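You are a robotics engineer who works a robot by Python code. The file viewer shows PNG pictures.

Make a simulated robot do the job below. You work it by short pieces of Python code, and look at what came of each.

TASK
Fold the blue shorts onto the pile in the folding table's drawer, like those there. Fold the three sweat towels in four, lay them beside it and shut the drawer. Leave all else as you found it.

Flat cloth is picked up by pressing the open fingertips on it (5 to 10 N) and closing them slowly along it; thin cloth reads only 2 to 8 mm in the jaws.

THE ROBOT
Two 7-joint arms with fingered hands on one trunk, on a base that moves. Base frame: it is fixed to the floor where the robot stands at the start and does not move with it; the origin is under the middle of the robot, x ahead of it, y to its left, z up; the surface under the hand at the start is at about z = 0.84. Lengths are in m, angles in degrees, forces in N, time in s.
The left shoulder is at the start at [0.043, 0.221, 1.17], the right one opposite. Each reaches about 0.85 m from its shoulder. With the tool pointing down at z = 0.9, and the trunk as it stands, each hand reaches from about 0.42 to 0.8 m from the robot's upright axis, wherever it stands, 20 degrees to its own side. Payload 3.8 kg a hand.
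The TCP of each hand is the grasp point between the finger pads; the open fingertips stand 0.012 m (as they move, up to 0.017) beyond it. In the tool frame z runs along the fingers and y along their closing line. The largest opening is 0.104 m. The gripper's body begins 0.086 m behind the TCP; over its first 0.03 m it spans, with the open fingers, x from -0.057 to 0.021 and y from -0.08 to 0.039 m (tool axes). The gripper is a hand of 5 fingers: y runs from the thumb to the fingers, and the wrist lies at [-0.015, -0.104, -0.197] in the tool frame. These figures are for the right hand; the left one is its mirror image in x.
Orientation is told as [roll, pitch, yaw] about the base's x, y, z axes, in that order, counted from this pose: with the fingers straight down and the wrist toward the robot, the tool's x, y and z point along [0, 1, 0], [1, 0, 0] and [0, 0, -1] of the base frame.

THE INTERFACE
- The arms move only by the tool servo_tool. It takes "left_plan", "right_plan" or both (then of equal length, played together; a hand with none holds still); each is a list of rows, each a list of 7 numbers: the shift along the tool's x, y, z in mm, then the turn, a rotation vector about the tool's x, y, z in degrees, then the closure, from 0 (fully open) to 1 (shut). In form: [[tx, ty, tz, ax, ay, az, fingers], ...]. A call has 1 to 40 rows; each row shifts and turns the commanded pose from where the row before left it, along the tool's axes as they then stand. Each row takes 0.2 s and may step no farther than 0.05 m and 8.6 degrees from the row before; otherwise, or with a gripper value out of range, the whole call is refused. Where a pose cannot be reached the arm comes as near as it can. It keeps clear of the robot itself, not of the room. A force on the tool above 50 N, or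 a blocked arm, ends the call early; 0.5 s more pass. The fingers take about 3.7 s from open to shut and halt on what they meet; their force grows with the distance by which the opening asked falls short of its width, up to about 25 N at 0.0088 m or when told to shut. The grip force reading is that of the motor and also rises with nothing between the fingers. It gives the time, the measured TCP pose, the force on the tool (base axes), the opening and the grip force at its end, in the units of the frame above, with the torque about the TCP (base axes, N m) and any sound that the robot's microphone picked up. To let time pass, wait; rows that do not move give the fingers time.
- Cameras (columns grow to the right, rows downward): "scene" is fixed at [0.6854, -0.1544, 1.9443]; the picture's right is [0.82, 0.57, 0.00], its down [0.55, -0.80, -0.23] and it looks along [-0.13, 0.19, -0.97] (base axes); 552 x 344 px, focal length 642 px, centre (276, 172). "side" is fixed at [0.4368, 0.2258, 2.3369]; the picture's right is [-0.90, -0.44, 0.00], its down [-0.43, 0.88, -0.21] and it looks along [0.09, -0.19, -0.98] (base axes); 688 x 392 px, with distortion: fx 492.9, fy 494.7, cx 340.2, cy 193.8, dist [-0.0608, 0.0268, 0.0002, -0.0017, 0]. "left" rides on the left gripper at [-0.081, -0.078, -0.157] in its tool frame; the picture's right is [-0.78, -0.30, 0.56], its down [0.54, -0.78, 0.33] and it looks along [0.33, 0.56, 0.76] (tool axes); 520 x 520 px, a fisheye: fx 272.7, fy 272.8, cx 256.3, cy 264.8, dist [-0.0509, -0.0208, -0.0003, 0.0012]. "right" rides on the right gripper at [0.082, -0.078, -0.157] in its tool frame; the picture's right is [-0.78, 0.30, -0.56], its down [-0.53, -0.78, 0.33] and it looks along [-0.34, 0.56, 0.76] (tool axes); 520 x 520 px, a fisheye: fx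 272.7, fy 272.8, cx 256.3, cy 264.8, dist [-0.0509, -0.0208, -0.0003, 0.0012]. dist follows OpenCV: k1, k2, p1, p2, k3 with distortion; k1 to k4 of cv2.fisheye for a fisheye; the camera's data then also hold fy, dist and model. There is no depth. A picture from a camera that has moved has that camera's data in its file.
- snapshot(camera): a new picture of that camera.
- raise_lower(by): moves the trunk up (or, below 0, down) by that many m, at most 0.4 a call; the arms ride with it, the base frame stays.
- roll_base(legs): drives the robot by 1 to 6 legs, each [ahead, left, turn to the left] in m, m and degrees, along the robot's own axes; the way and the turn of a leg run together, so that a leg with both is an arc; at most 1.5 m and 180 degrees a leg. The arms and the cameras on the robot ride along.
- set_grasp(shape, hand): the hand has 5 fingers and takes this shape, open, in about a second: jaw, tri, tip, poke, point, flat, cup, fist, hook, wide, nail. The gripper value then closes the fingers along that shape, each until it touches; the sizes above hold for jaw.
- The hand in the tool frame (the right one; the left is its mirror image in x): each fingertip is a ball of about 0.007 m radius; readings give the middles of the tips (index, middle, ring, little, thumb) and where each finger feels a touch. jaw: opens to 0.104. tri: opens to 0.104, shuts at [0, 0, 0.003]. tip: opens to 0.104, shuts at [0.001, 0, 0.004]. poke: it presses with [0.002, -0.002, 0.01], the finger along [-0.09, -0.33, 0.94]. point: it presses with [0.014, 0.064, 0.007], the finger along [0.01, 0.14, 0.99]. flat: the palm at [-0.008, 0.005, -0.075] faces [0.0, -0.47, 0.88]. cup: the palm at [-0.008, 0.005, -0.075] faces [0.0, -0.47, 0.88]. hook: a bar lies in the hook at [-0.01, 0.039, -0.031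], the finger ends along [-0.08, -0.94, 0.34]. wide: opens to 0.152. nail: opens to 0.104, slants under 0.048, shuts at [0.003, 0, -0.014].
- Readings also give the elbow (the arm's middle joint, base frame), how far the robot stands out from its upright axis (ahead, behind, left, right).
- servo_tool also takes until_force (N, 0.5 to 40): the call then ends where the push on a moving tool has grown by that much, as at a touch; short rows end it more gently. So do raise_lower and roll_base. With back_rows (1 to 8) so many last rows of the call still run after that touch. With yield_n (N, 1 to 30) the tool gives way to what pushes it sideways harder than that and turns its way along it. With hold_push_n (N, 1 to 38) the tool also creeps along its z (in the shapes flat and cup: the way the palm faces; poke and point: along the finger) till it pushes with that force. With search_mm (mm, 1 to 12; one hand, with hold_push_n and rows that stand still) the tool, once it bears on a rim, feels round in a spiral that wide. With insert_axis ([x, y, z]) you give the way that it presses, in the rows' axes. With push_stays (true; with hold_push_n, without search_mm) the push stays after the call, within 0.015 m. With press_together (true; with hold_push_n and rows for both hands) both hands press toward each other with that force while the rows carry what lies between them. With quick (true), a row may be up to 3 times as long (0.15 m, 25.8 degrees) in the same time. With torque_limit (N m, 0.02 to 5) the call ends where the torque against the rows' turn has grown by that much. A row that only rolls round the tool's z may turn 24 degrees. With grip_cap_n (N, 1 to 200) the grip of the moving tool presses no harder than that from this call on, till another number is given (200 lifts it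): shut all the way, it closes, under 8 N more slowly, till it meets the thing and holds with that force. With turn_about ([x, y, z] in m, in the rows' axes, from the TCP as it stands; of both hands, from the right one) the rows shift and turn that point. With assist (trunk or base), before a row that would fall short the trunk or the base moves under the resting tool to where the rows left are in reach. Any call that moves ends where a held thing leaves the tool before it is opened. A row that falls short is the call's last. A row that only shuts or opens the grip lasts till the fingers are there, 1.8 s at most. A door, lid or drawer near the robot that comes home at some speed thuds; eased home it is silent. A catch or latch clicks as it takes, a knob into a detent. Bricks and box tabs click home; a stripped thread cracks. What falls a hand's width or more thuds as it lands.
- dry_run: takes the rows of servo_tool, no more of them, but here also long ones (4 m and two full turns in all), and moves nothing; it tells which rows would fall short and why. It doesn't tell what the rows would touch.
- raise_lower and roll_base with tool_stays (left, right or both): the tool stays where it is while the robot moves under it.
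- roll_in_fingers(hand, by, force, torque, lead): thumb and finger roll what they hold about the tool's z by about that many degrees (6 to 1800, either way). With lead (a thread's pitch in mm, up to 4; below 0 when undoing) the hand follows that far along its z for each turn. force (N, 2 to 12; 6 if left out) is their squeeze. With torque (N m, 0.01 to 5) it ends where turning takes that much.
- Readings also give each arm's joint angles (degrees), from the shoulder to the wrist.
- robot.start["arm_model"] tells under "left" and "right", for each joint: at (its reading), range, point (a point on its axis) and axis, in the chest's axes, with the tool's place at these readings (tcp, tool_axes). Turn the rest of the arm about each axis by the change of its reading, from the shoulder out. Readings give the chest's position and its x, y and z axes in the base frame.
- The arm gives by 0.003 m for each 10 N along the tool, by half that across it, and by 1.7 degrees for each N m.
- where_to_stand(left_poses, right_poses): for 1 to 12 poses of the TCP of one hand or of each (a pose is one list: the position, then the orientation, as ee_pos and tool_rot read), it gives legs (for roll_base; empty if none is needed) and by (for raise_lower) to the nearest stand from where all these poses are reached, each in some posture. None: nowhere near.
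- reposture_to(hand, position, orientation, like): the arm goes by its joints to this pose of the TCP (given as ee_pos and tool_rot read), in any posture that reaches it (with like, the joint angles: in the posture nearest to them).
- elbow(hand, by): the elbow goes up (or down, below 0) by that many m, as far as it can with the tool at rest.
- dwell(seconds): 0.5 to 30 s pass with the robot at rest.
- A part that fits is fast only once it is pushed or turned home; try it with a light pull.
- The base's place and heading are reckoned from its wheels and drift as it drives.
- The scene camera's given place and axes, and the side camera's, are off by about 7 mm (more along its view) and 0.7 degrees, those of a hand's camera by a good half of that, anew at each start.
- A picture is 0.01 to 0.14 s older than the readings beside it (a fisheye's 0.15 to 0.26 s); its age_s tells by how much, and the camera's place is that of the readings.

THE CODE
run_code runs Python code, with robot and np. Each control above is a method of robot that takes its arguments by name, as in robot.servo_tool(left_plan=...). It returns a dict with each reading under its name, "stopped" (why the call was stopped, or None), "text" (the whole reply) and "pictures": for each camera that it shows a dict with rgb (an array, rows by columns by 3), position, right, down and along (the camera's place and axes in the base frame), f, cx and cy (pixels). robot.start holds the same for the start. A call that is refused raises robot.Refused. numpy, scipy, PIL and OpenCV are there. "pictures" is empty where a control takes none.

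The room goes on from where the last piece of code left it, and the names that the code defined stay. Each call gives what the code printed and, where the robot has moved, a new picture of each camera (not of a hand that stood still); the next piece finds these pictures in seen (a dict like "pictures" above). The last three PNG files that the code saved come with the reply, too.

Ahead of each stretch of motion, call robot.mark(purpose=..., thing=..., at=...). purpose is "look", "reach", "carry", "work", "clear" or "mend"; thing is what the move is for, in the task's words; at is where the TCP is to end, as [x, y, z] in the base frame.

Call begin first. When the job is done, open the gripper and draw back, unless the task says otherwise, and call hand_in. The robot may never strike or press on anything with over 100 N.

Request:
begin()

```text
The code runs in /workdir/runs/start0.
t: 0.0
left_ee_pos: [0.533, 0.1638, 1.0354]
left_tool_rot: [0.4, 0.2, 0.2]
left_ft_force: [0.0, 0.0, 0.0]
left_wrist_torque: [0.0, 0.0, 0.0]
left_width: 0.1037
left_gripper_force: 0.1
left_shape: jaw
left_fingertips: [[-0.0057, 0.0575, 0.0026], [0.0104, 0.0596, 0.0036], [0.0269, 0.0604, -0.0005], [0.0433, 0.0569, -0.0188], [0.0004, -0.0592, 0.002]]
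left_joint angles: [65.8, 42.1, -42.7, 112.8, 45.8, -98.1, 46.8]
left_elbow: [0.2521, 0.4022, 1.071]
right_ee_pos: [0.4544, -0.1516, 0.9864]
right_tool_rot: [0.1, -0.2, 0.2]
right_ft_force: [0.0, 0.0, 0.0]
right_wrist_torque: [0.0, 0.0, 0.0]
right_width: 0.1037
right_gripper_force: 0.1
right_shape: jaw
right_fingertips: [[0.0059, 0.0584, 0.0032], [-0.0104, 0.0589, 0.0044], [-0.0277, 0.0583, -0.0004], [-0.0432, 0.0567, -0.0184], [0.0004, -0.0586, 0.0024]]
right_joint angles: [53.8, 49.8, -42.4, 131.4, 42.8, -97.6, 57.0]
right_elbow: [0.2068, -0.4309, 1.048]
trunk travel left (down, up): [-0.247, 0.21]
robot x, y, heading: [0.002, 0.0006, 0.1]
stands out: [0.61, 0.32, 0.48, 0.5]
chest position: [0.004, -0.0, 1.1747]
chest axes: [[0.9932, 0.0, -0.1164], [0.0, 1.0, 0.0], [0.1164, 0.0, 0.9932]]
at 0 s; pictures: scene, right, left, side
```

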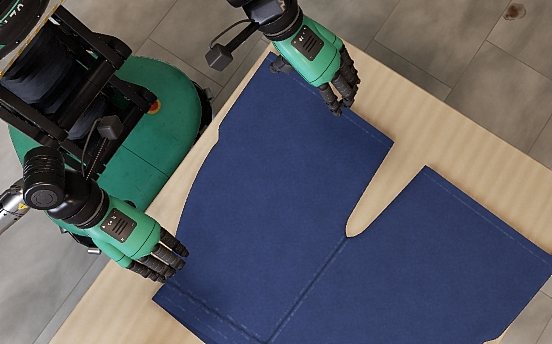

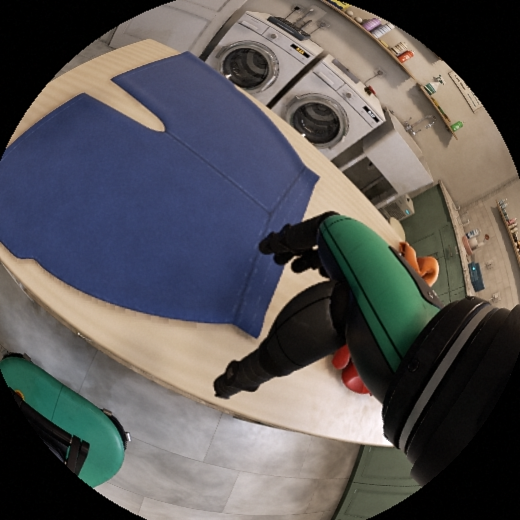

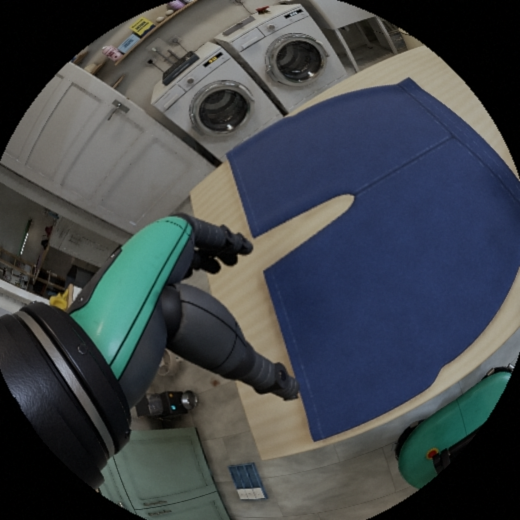

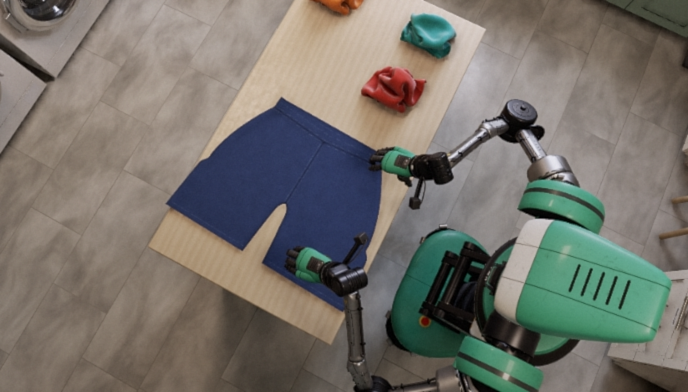

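```python
import numpy as np, cv2, os, json
from PIL import Image
print(os.getcwd())
st=robot.start
print([k for k in st.keys()])
for k,v in st['pictures'].items():
    print(k,{a:(b if a!='rgb' else b.shape) for a,b in v.items()})
print(st['arm_model'])
def sv(p,name,s=2,crop=None):
    im=p['rgb'] if isinstance(p,dict) else p
    if crop: im=im[crop[1]:crop[3],crop[0]:crop[2]]
    im=cv2.resize(im,None,fx=s,fy=s,interpolation=cv2.INTER_CUBIC)
    Image.fromarray(im).save(name)
P=st['pictures']
sv(P['side'],'a.png',2.5); sv(P['right'],'b.png',2.5); sv(P['left'],'c.png',2.5)
```

```text
/workdir/runs/start0
['stopped', 'text', 't', 'left_ee_pos', 'left_tool_rot', 'left_ft_force', 'left_wrist_torque', 'left_width', 'left_gripper_force', 'left_shape', 'left_fingertips', 'left_joint angles', 'left_elbow', 'right_ee_pos', 'right_tool_rot', 'right_ft_force', 'right_wrist_torque', 'right_width', 'right_gripper_force', 'right_shape', 'right_fingertips', 'right_joint angles', 'right_elbow', 'trunk travel left (down, up)', 'robot x, y, heading', 'stands out', 'chest position', 'chest axes', 'pictures', 'arm_model']
scene {'position': array([ 0.6854, -0.1544,  1.9443]), 'right': array([0.8249, 0.5653, 0.    ]), 'down': array([ 0.5502, -0.8027, -0.2301]), 'along': array([-0.1301,  0.1898, -0.9732]), 'f': 641.9, 'cx': 276.0, 'cy': 172.0, 'age_s': 0.021, 'rgb': (344, 552, 3)}
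right {'position': array([ 0.3761, -0.0714,  1.1432]), 'right': array([ 0.296 , -0.7763,  0.5565]), 'down': array([-0.7752, -0.5357, -0.3349]), 'along': array([ 0.5581, -0.3322, -0.7603]), 'f': 272.7, 'cx': 256.3, 'cy': 264.8, 'fy': 272.8, 'dist': array([-0.0509, -0.0208, -0.0003,  0.0012]), 'model': 'fisheye', 'age_s': 0.234, 'rgb': (520, 520, 3)}
left {'position': array([0.4556, 0.0814, 1.1931]), 'right': array([-0.2976, -0.7726, -0.5608]), 'down': array([-0.7791,  0.536 , -0.325 ]), 'along': array([ 0.5517,  0.3402, -0.7614]), 'f': 272.7, 'cx': 256.3, 'cy': 264.8, 'fy': 272.8, 'dist': array([-0.0509, -0.0208, -0.0003,  0.0012]), 'model': 'fisheye', 'age_s': 0.187, 'rgb': (520, 520, 3)}
side {'position': array([0.4368, 0.2258, 2.3369]), 'right': array([-0.8997, -0.4365,  0.    ]), 'down': array([-0.4264,  0.8789, -0.2137]), 'along': array([ 0.0933, -0.1922, -0.9769]), 'f': 492.9, 'cx': 340.2, 'cy': 193.8, 'fy': 494.7, 'dist': array([-0.0608,  0.0268,  0.0002, -0.0017,  0.    ]), 'model': 'radial', 'age_s': 0.015, 'rgb': (392, 688, 3)}
{'left': {'at': [65.76, 42.15, -42.72, 112.84, 45.8, -98.06, 46.8], 'range': [[-66.0, 170.0], [-23.0, 147.0], [-147.0, 147.0], [2.0, 144.0], [-164.0, 164.0], [-115.0, 115.0], [-172.0, 172.0]], 'point': [[0.0397, 0.1521, 0.0002], [0.0397, 0.2211, 0.0002], [0.0989, 0.2799, -0.0264], [0.2583, 0.4022, -0.0743], [0.3267, 0.3387, -0.0179], [0.4155, 0.1772, 0.1077], [0.4533, 0.1776, 0.0678]], 'axis': [[0.0, -1.0, 0.0], [0.4104, 0.0, 0.9119], [-0.6761, -0.671, 0.3043], [0.1712, -0.5447, -0.8209], [-0.3979, 0.724, -0.5634], [-0.5268, -0.6831, -0.5058], [-0.6879, -0.007, 0.7258]], 'slides': [False, False, False, False, False, False, False], 'tcp': [0.5415, 0.1638, -0.0766], 'tool_axes': [[-0.0034, 1.0, 0.0064], [0.9936, 0.0027, 0.1126], [0.1125, 0.0067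, -0.9936]]}, 'right': {'at': [53.78, 49.83, -42.43, 131.36, 42.76, -97.59, 56.96], 'range': [[-66.0, 170.0], [-23.0, 147.0], [-147.0, 147.0], [2.0, 144.0], [-164.0, 164.0], [-115.0, 115.0], [-172.0, 172.0]], 'point': [[0.0397, -0.1521, 0.0002], [0.0397, -0.2211, 0.0002], [0.0853, -0.288, -0.0332], [0.2169, -0.4314, -0.1024], [0.2761, -0.3525, -0.0559], [0.342, -0.1671, 0.049], [0.3802, -0.1669, 0.0094]], 'axis': [[0.0, -1.0, 0.0], [-0.5907, 0.0, -0.8069], [0.5205, -0.7641, -0.381], [-0.0565, -0.4761, 0.8776], [0.2956, 0.8316, 0.4702], [0.606, -0.5437, 0.5807], [0.693, 0.0025, -0.7209]], 'slides': [False, False, False, False, False, False, False], 'tcp': [0.4693, -0.1516, -0.1343], 'tool_axes': [[-0.003, 1.0, 0.0005], [0.9928, 0.0029, 0.1196], [0.1196, 0.0009, -0.9928]]}}
at 0 s; pictures: a.png, b.png, c.png
```

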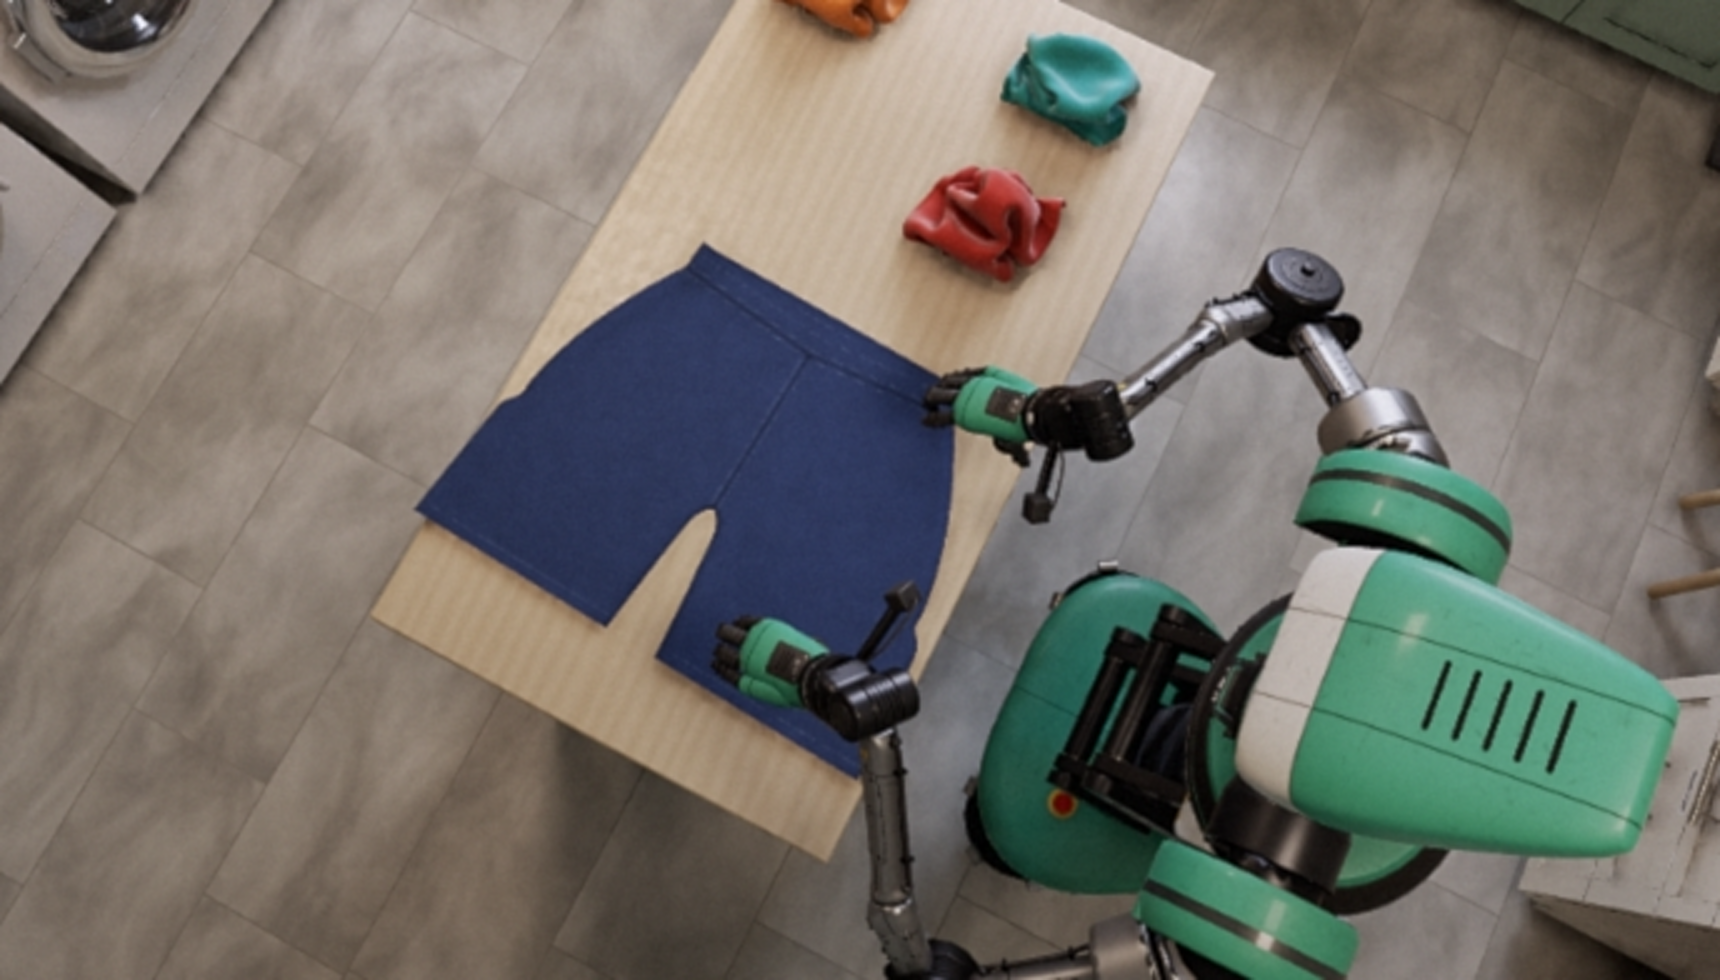

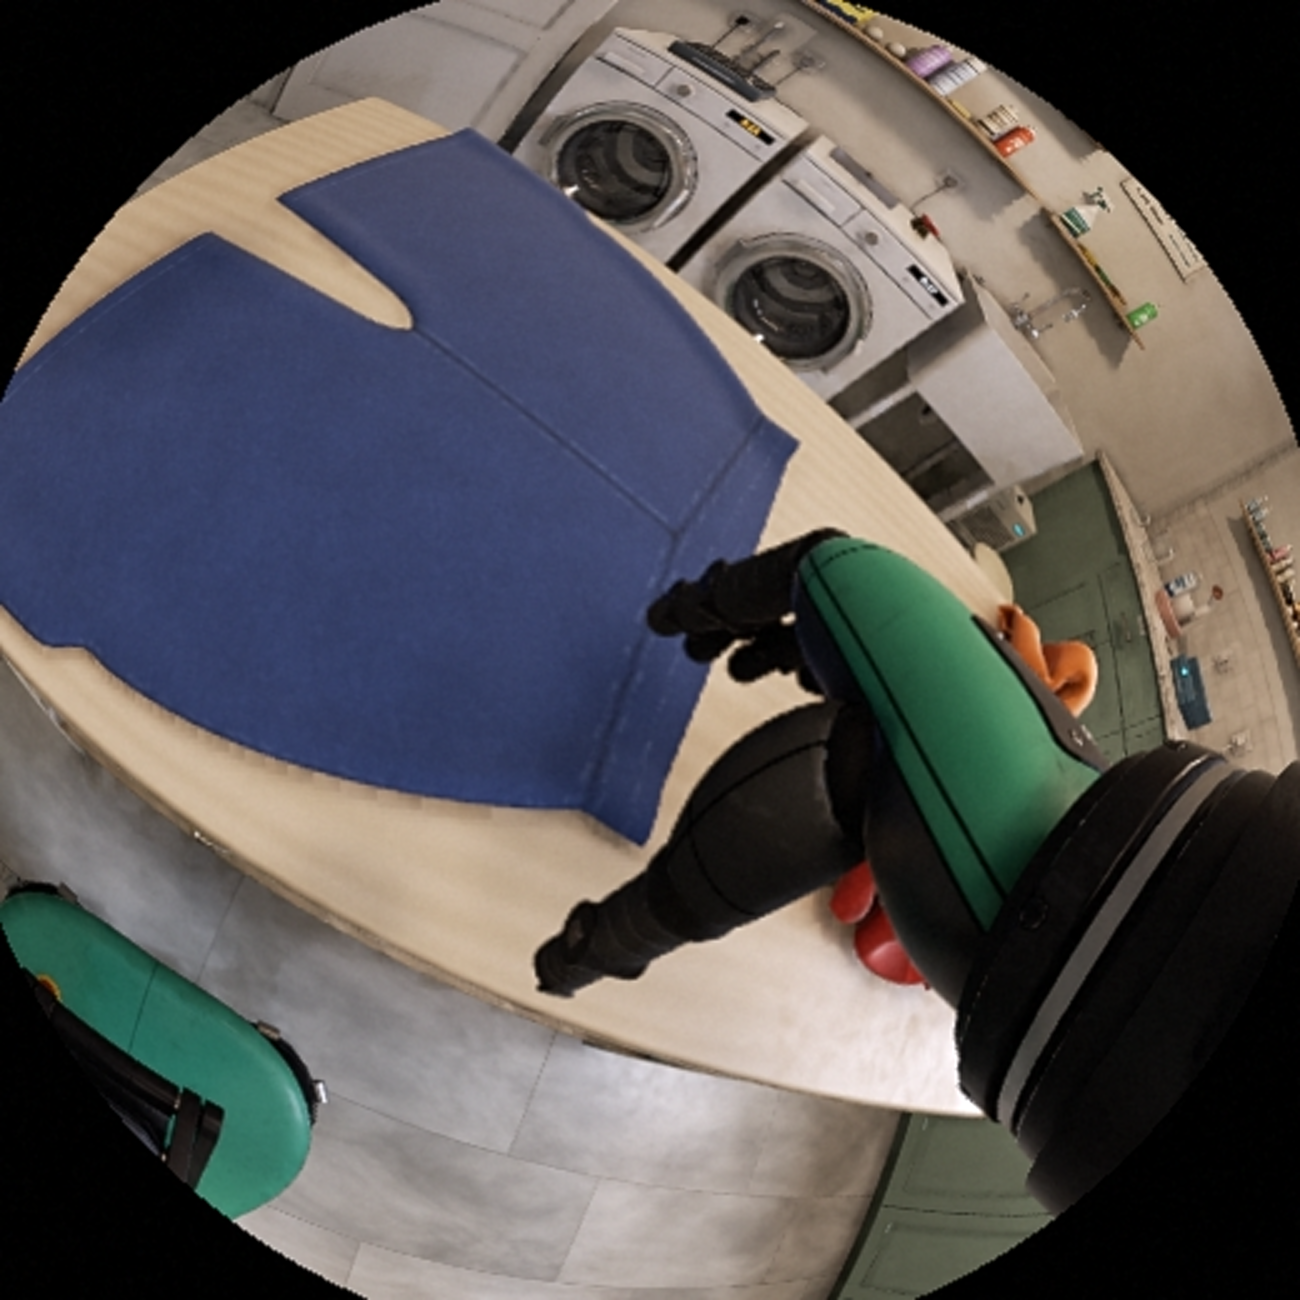

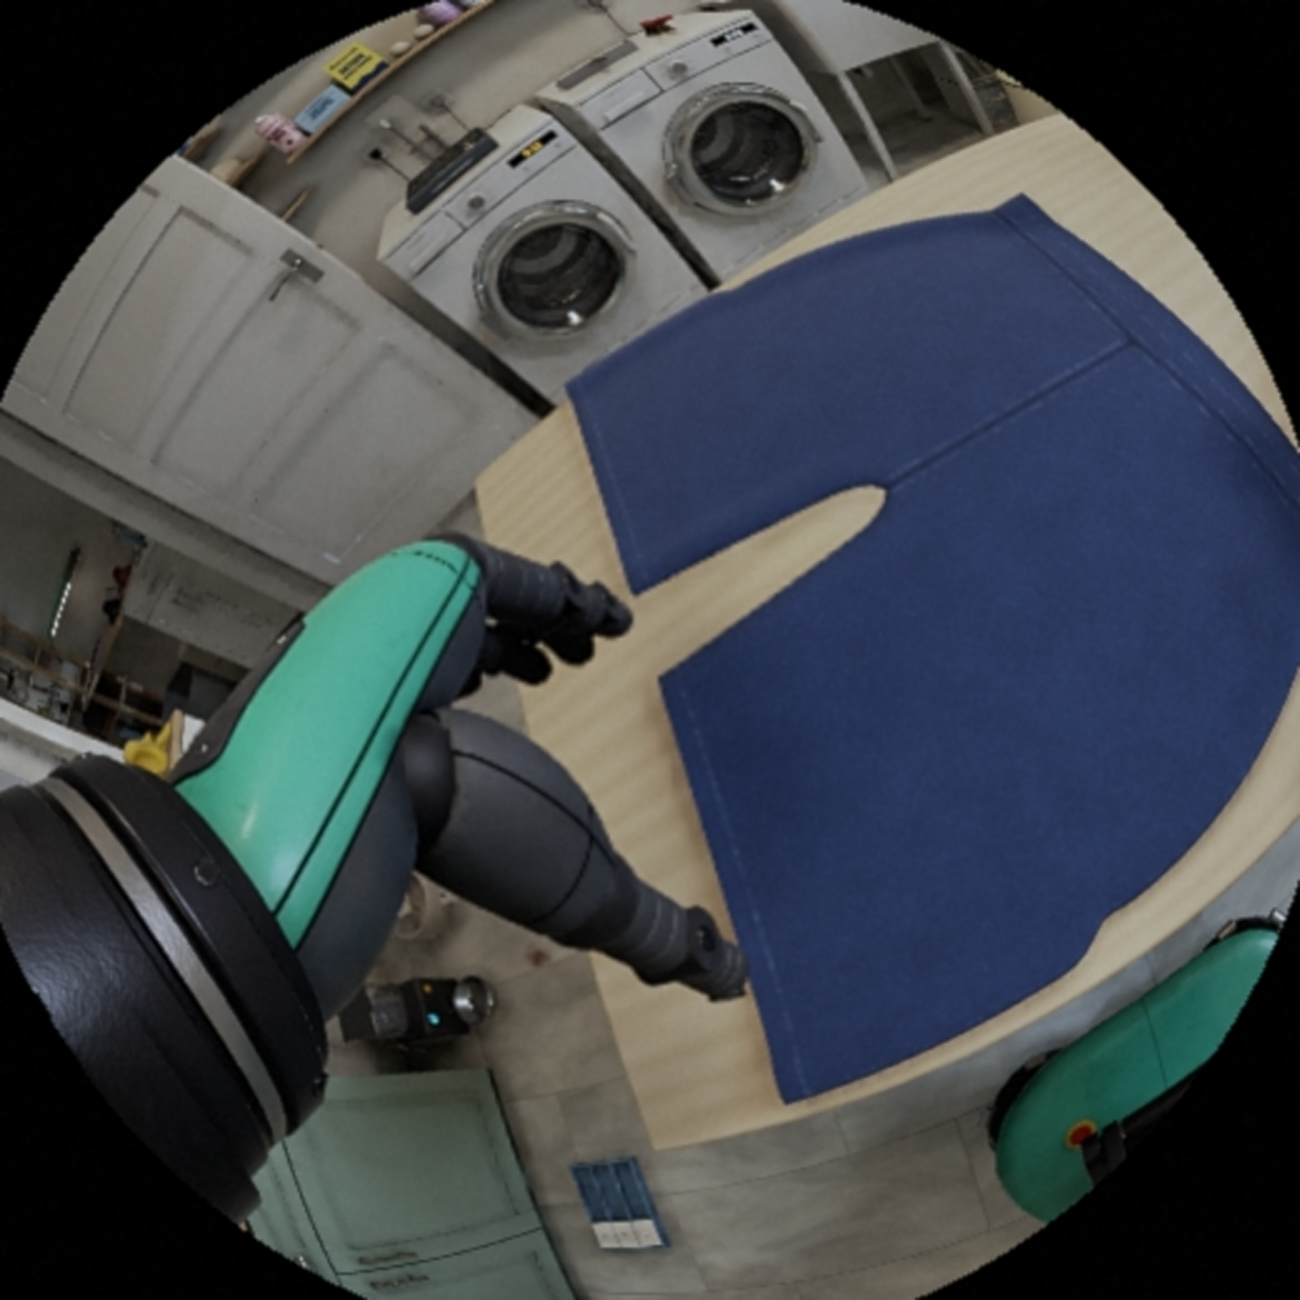

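```python
from scipy.spatial.transform import Rotation as Rot
def proj(p,X):
    X=np.asarray(X,float); d=X-np.array(p['position'])
    x=d@np.array(p['right']); y=d@np.array(p['down']); z=d@np.array(p['along'])
    fx=p['f']; fy=p.get('fy',fx); m=p.get('model')
    if m=='fisheye':
        r=np.hypot(x,y); th=np.arctan2(r,z); k=p['dist']
        td=th*(1+k[0]*th**2+k[1]*th**4+k[2]*th**6+k[3]*th**8)
        s=td/np.maximum(r,1e-9); u=x*s; v=y*s
        u=np.where(th<1.35,u,1e3)
    else:
        u=x/z; v=y/z
        if m=='radial':
            k1,k2,p1,p2,k3=p['dist']; r2=u*u+v*v; g=1+k1*r2+k2*r2**2+k3*r2**3
            u,v=u*g+2*p1*u*v+p2*(r2+2*u*u), v*g+p1*(r2+2*v*v)+2*p2*u*v
    return np.stack([fx*u+p['cx'],fy*v+p['cy']],-1)
def ray(p,u,v):
    fx=p['f']; fy=p.get('fy',fx); m=p.get('model')
    a=(u-p['cx'])/fx; b=(v-p['cy'])/fy
    if m=='fisheye':
        td=np.hypot(a,b); k=p['dist']; th=td
        for _ in range(30):
            th=td/(1+k[0]*th**2+k[1]*th**4+k[2]*th**6+k[3]*th**8)
        d=np.array([a/td*np.sin(th),b/td*np.sin(th),np.cos(th)])
    else:
        if m=='radial':
            K=np.array([[fx,0,p['cx']],[0,fy,p['cy']],[0,0,1]])
            a,b=cv2.undistortPoints(np.array([[[u,v]]],float),K,np.array(p['dist']))[0,0]
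        d=np.array([a,b,1.]); d/=np.linalg.norm(d)
    return d[0]*np.array(p['right'])+d[1]*np.array(p['down'])+d[2]*np.array(p['along'])
def unp(p,u,v,z=0.84,ax=2):
    d=ray(p,u,v); o=np.array(p['position']); return o+d*(z-o[ax])/d[ax]
def tri(lst):
    A=np.zeros((3,3)); b=np.zeros(3)
    for p,u,v in lst:
        d=ray(p,u,v); M=np.eye(3)-np.outer(d,d); A+=M; b+=M@np.array(p['position'])
    X=np.linalg.solve(A,b)
    return X,[float(np.linalg.norm(proj(p,X)-[u,v])) for p,u,v in lst]
def ortho(p,xr=(0.2,1.2),yr=(-1.0,0.5),z=0.84,res=0.001,grid=0.1,name=None,pts=()):
    # picture: up=+x, left=+y
    xs=np.arange(xr[1],xr[0],-res); ys=np.arange(yr[1],yr[0],-res)
    Xg,Yg=np.meshgrid(xs,ys,indexing='ij')
    uv=proj(p,np.stack([Xg,Yg,np.full_like(Xg,z)],-1)).astype(np.float32)
    im=cv2.remap(p['rgb'],uv[...,0],uv[...,1],cv2.INTER_CUBIC)
    if grid:
        ov=im.copy()
        for x in np.arange(np.ceil(xr[0]/grid)*grid,xr[1]+1e-6,grid):
            r=int(round((xr[1]-x)/res)); cv2.line(ov,(0,r),(im.shape[1],r),(255,255,255),1)
        for y in np.arange(np.ceil(yr[0]/grid)*grid,yr[1]+1e-6,grid):
            c=int(round((yr[1]-y)/res)); cv2.line(ov,(c,0),(c,im.shape[0]),(255,255,255),1)
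        im=cv2.addWeighted(ov,0.35,im,0.65,0)
        for x in np.arange(np.ceil(xr[0]/grid)*grid,xr[1]+1e-6,grid):
            r=int(round((xr[1]-x)/res)); cv2.putText(im,'%.2f'%x,(2,r-2),0,0.45,(255,255,0),1)
        for y in np.arange(np.ceil(yr[0]/grid)*grid,yr[1]+1e-6,grid):
            c=int(round((yr[1]-y)/res)); cv2.putText(im,'%.2f'%y,(c+2,12),0,0.45,(255,255,0),1)
    for q in pts:
        cv2.circle(im,(int(round((yr[1]-q[1])/res)),int(round((xr[1]-q[0])/res))),4,(255,0,255),1)
    if name: Image.fromarray(im).save(name)
    return im
ortho(P['side'],name='a.png'); ortho(P['scene'],name='b.png'); ortho(P['right'],name='c.png');
```

```text
at 0 s; pictures: a.png, b.png, c.png
```

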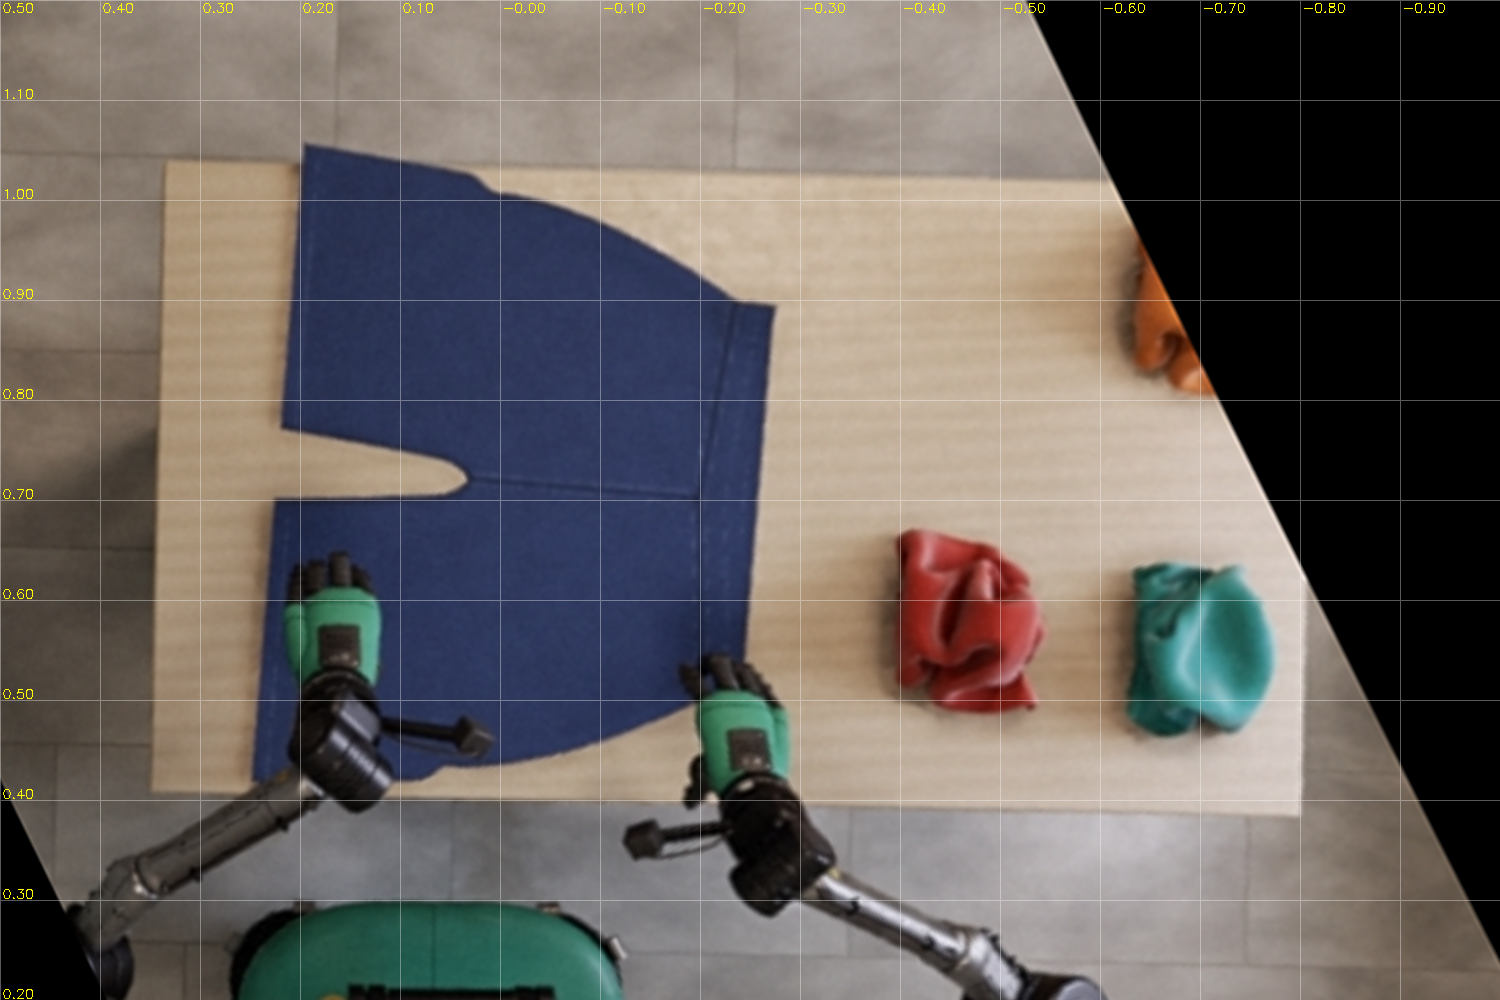

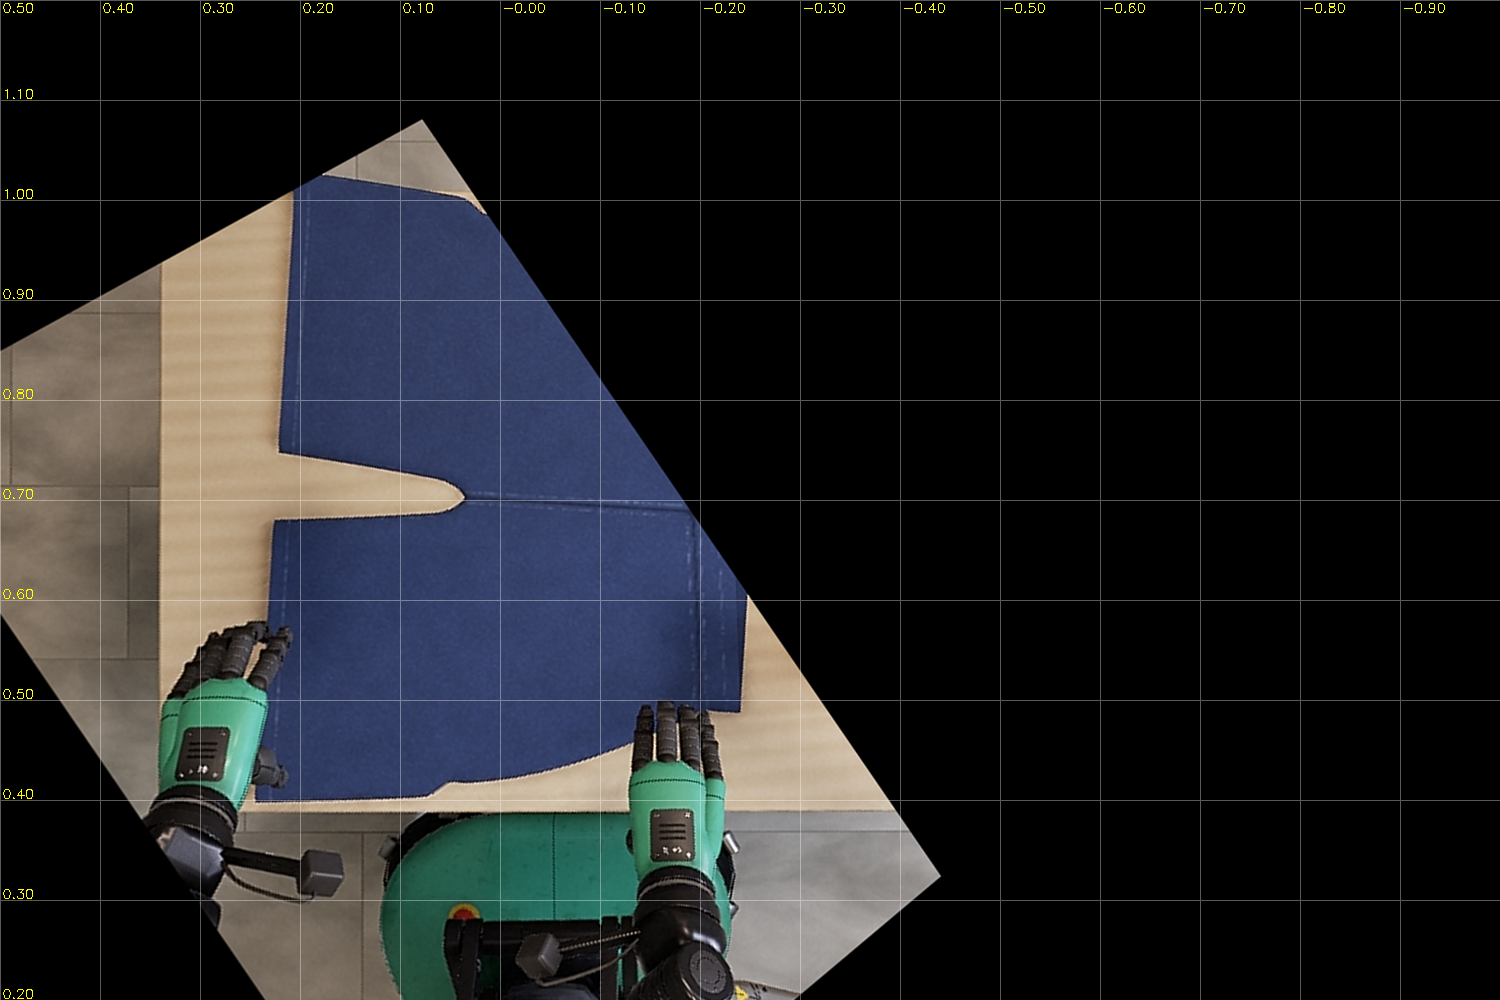

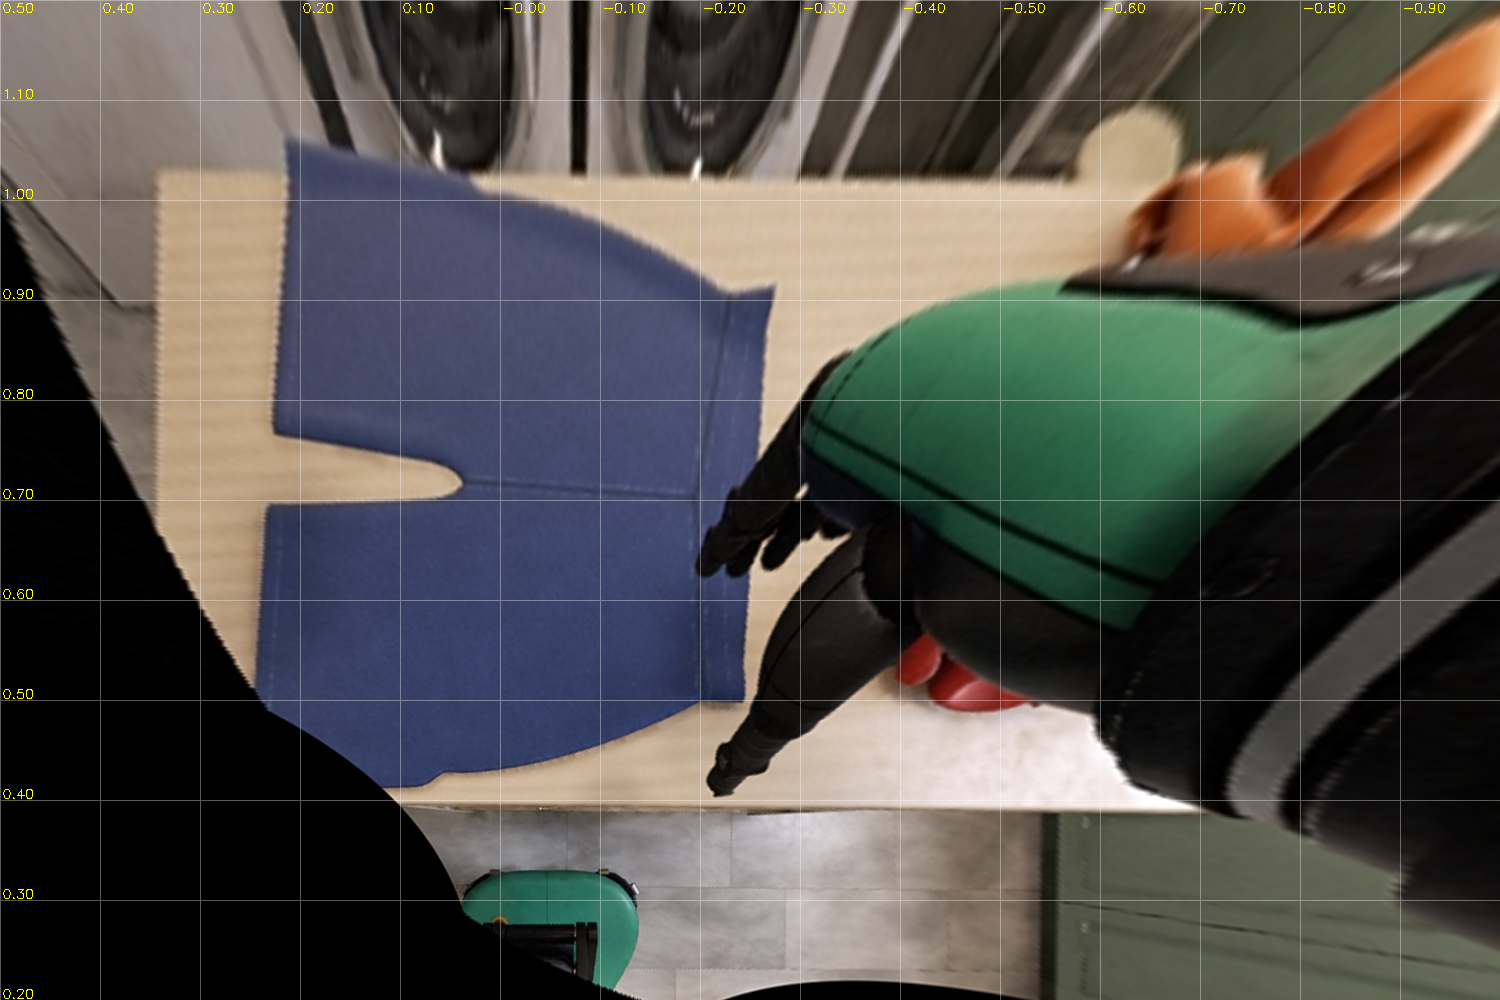

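```python
def br(im,g=0.6):
    return (255*(im/255.)**g).astype(np.uint8)
sv(br(P['right']['rgb']),'a.png',5,(0,240,330,470))
sv(br(P['left']['rgb']),'b.png',5,(240,280,520,520))
sv(br(P['scene']['rgb']),'c.png',3)
```

```text
at 0 s; pictures: a.png, b.png, c.png
```

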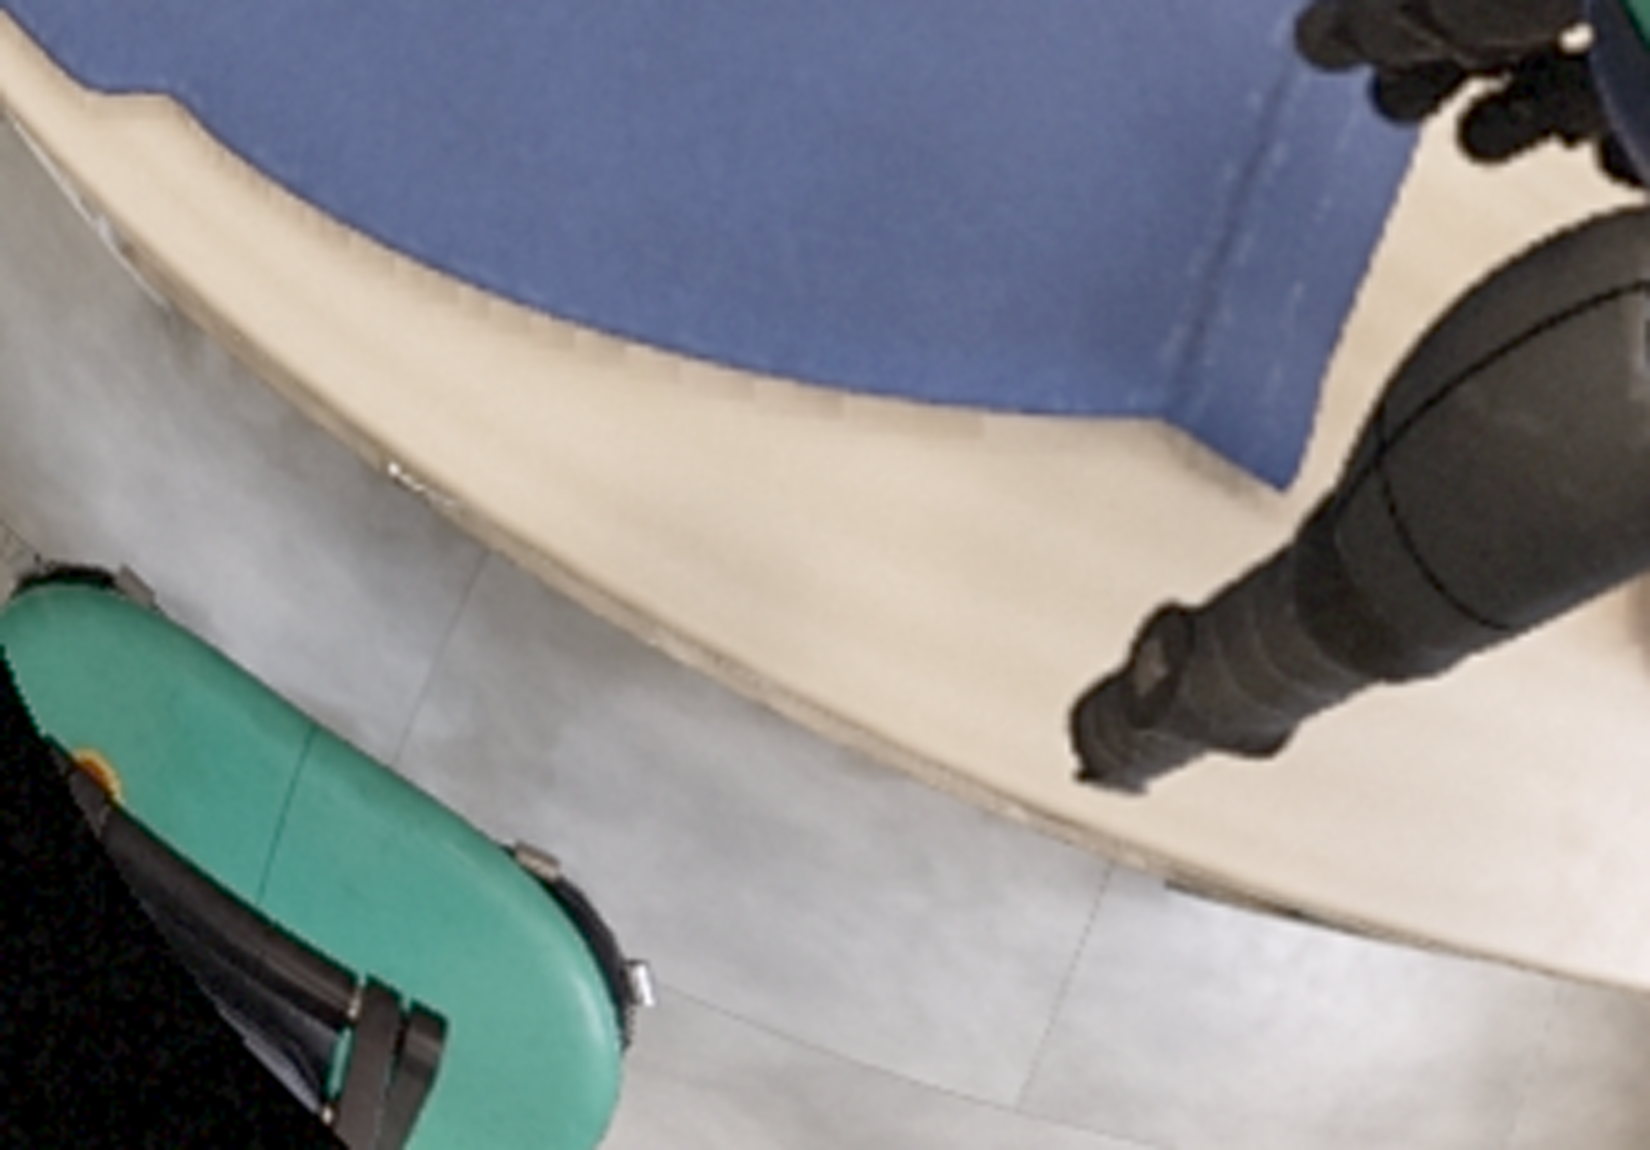

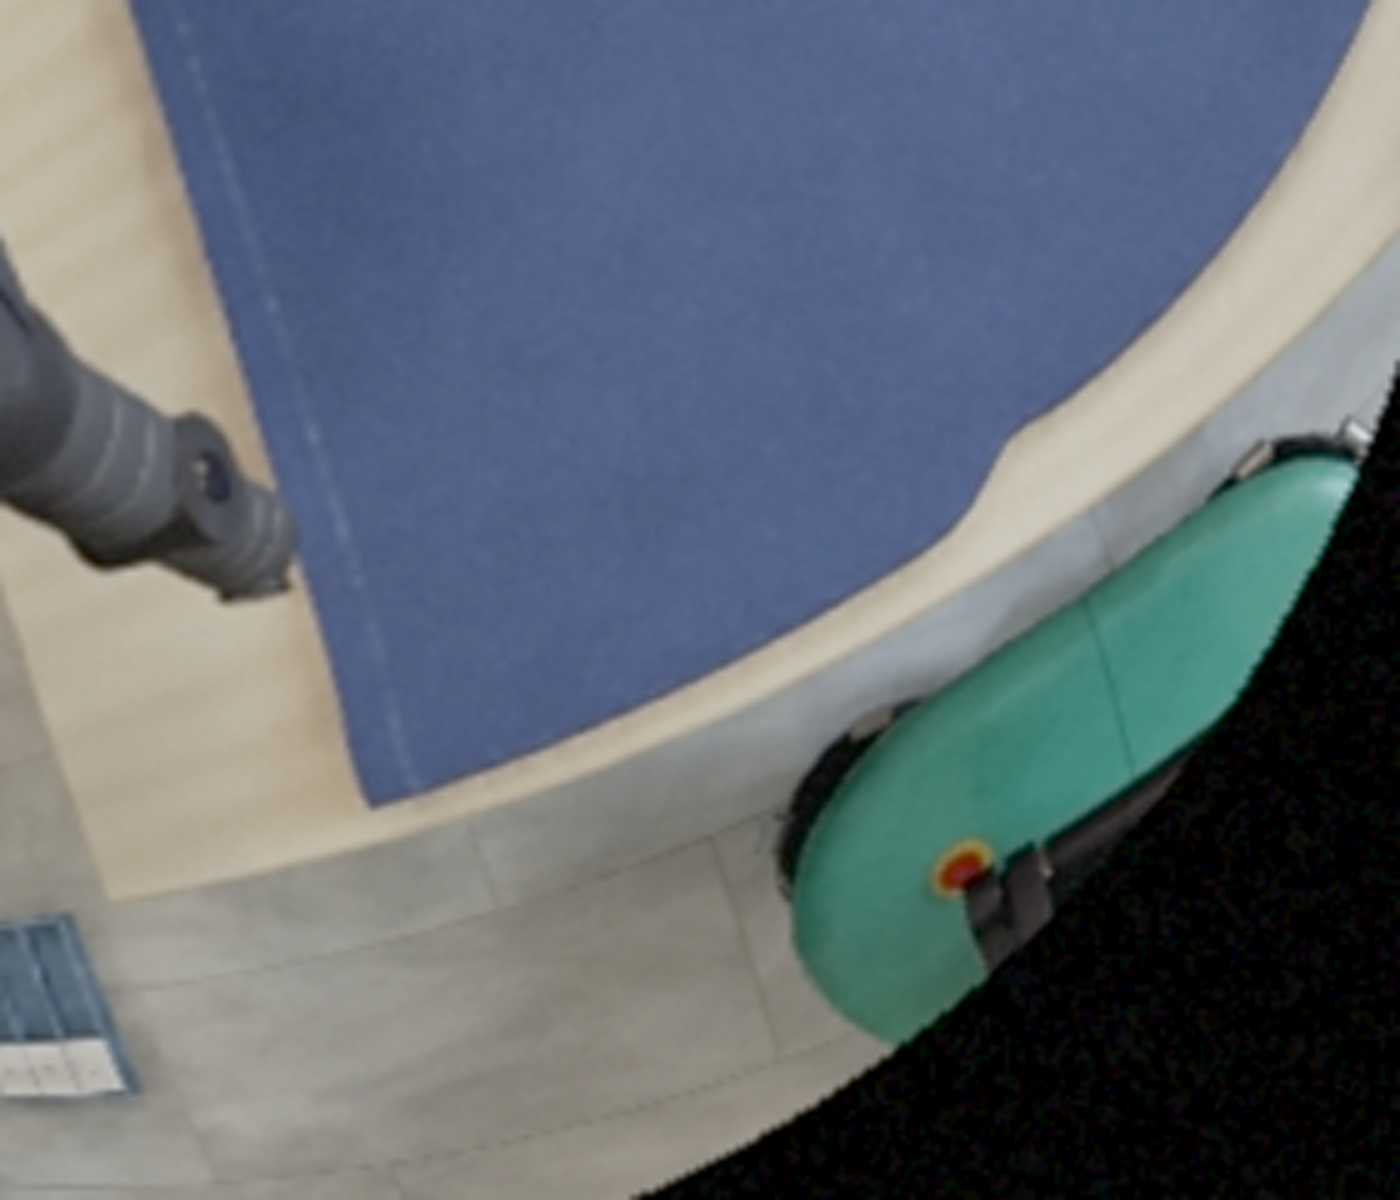

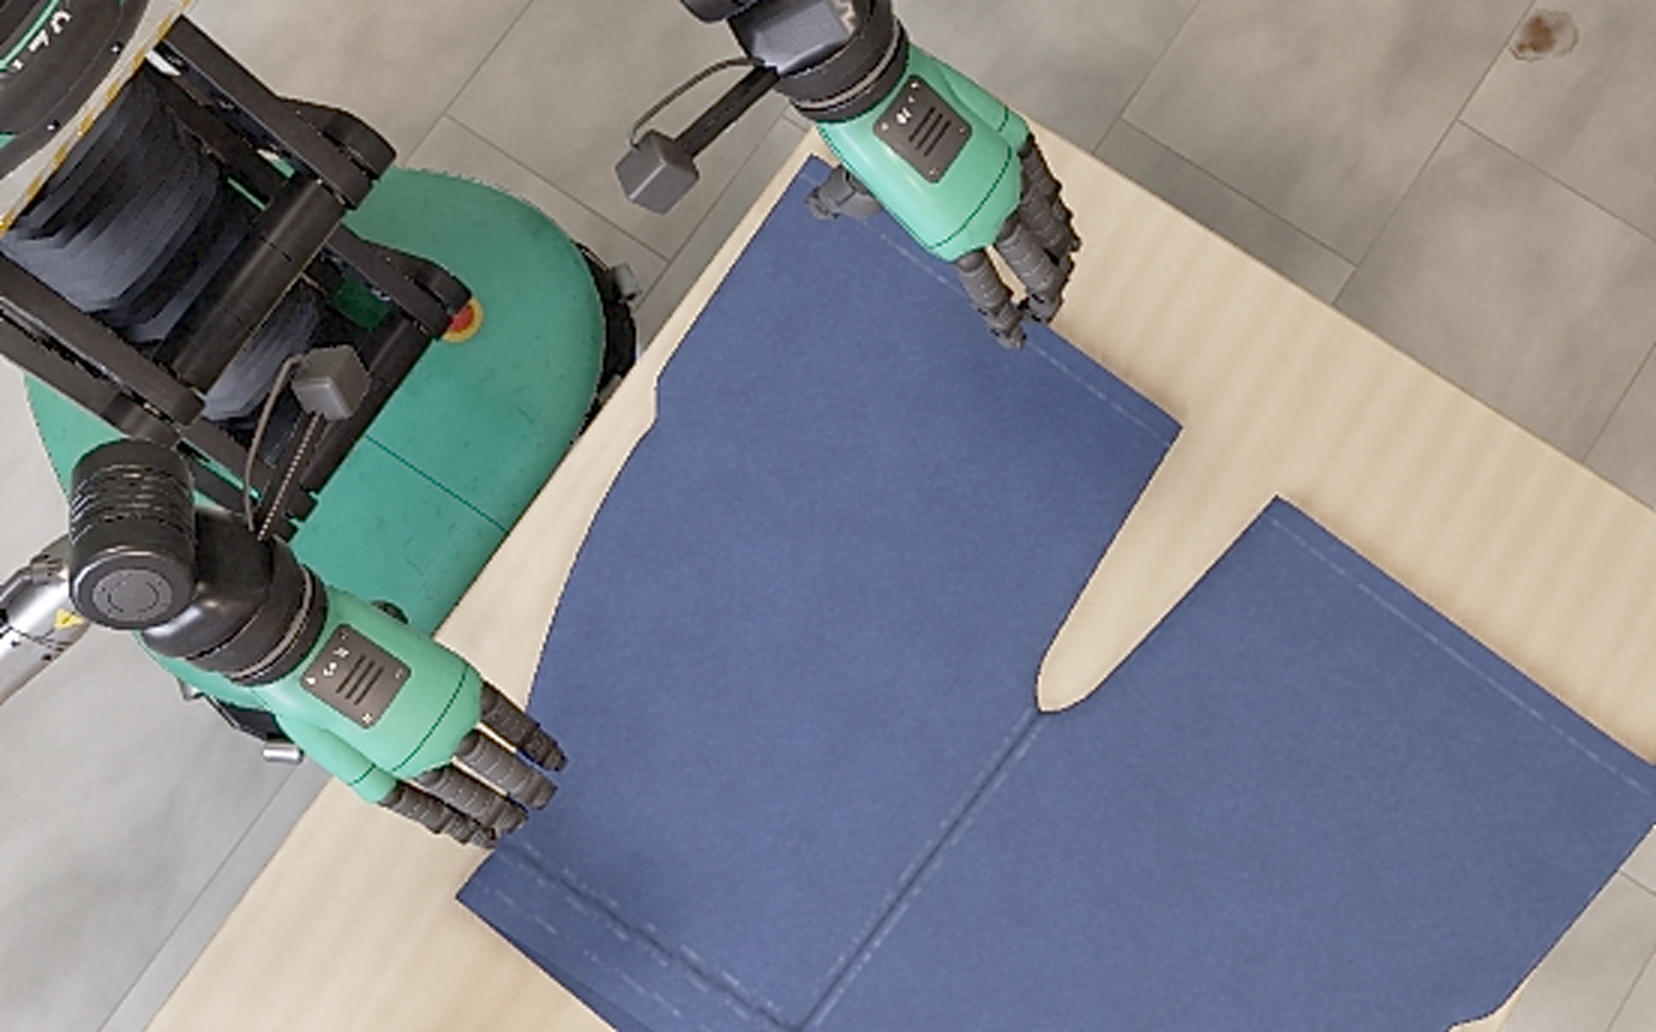

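```python
import time
ortho(P['side'],xr=(-1.4,2.2),yr=(-1.8,1.6),z=0.0,res=0.003,grid=0.2,name='a.png')
sv(br(P['side']['rgb'],0.7),'b.png',4,(480,150,688,392))
for u,v in [(20,285),(32,302),(80,335),(234,417),(260,423)]:
    print(u,v,unp(P['right'],u,v,0.84).round(3),unp(P['right'],u,v,0.75).round(3),unp(P['right'],u,v,0.0).round(3))
```

```text
20 285 [0.392 0.053 0.84 ] [0.397 0.09  0.75 ] [0.436 0.399 0.   ]
32 302 [0.387 0.028 0.84 ] [0.39  0.057 0.75 ] [0.416 0.302 0.   ]
80 335 [ 0.391 -0.043  0.84 ] [ 0.396 -0.034  0.75 ] [0.434 0.037 0.   ]
234 417 [ 0.386 -0.249  0.84 ] [ 0.389 -0.302  0.75 ] [ 0.413 -0.742  0.   ]
260 423 [ 0.389 -0.29   0.84 ] [ 0.393 -0.355  0.75 ] [ 0.425 -0.896  0.   ]
at 0 s; pictures: a.png, b.png
```

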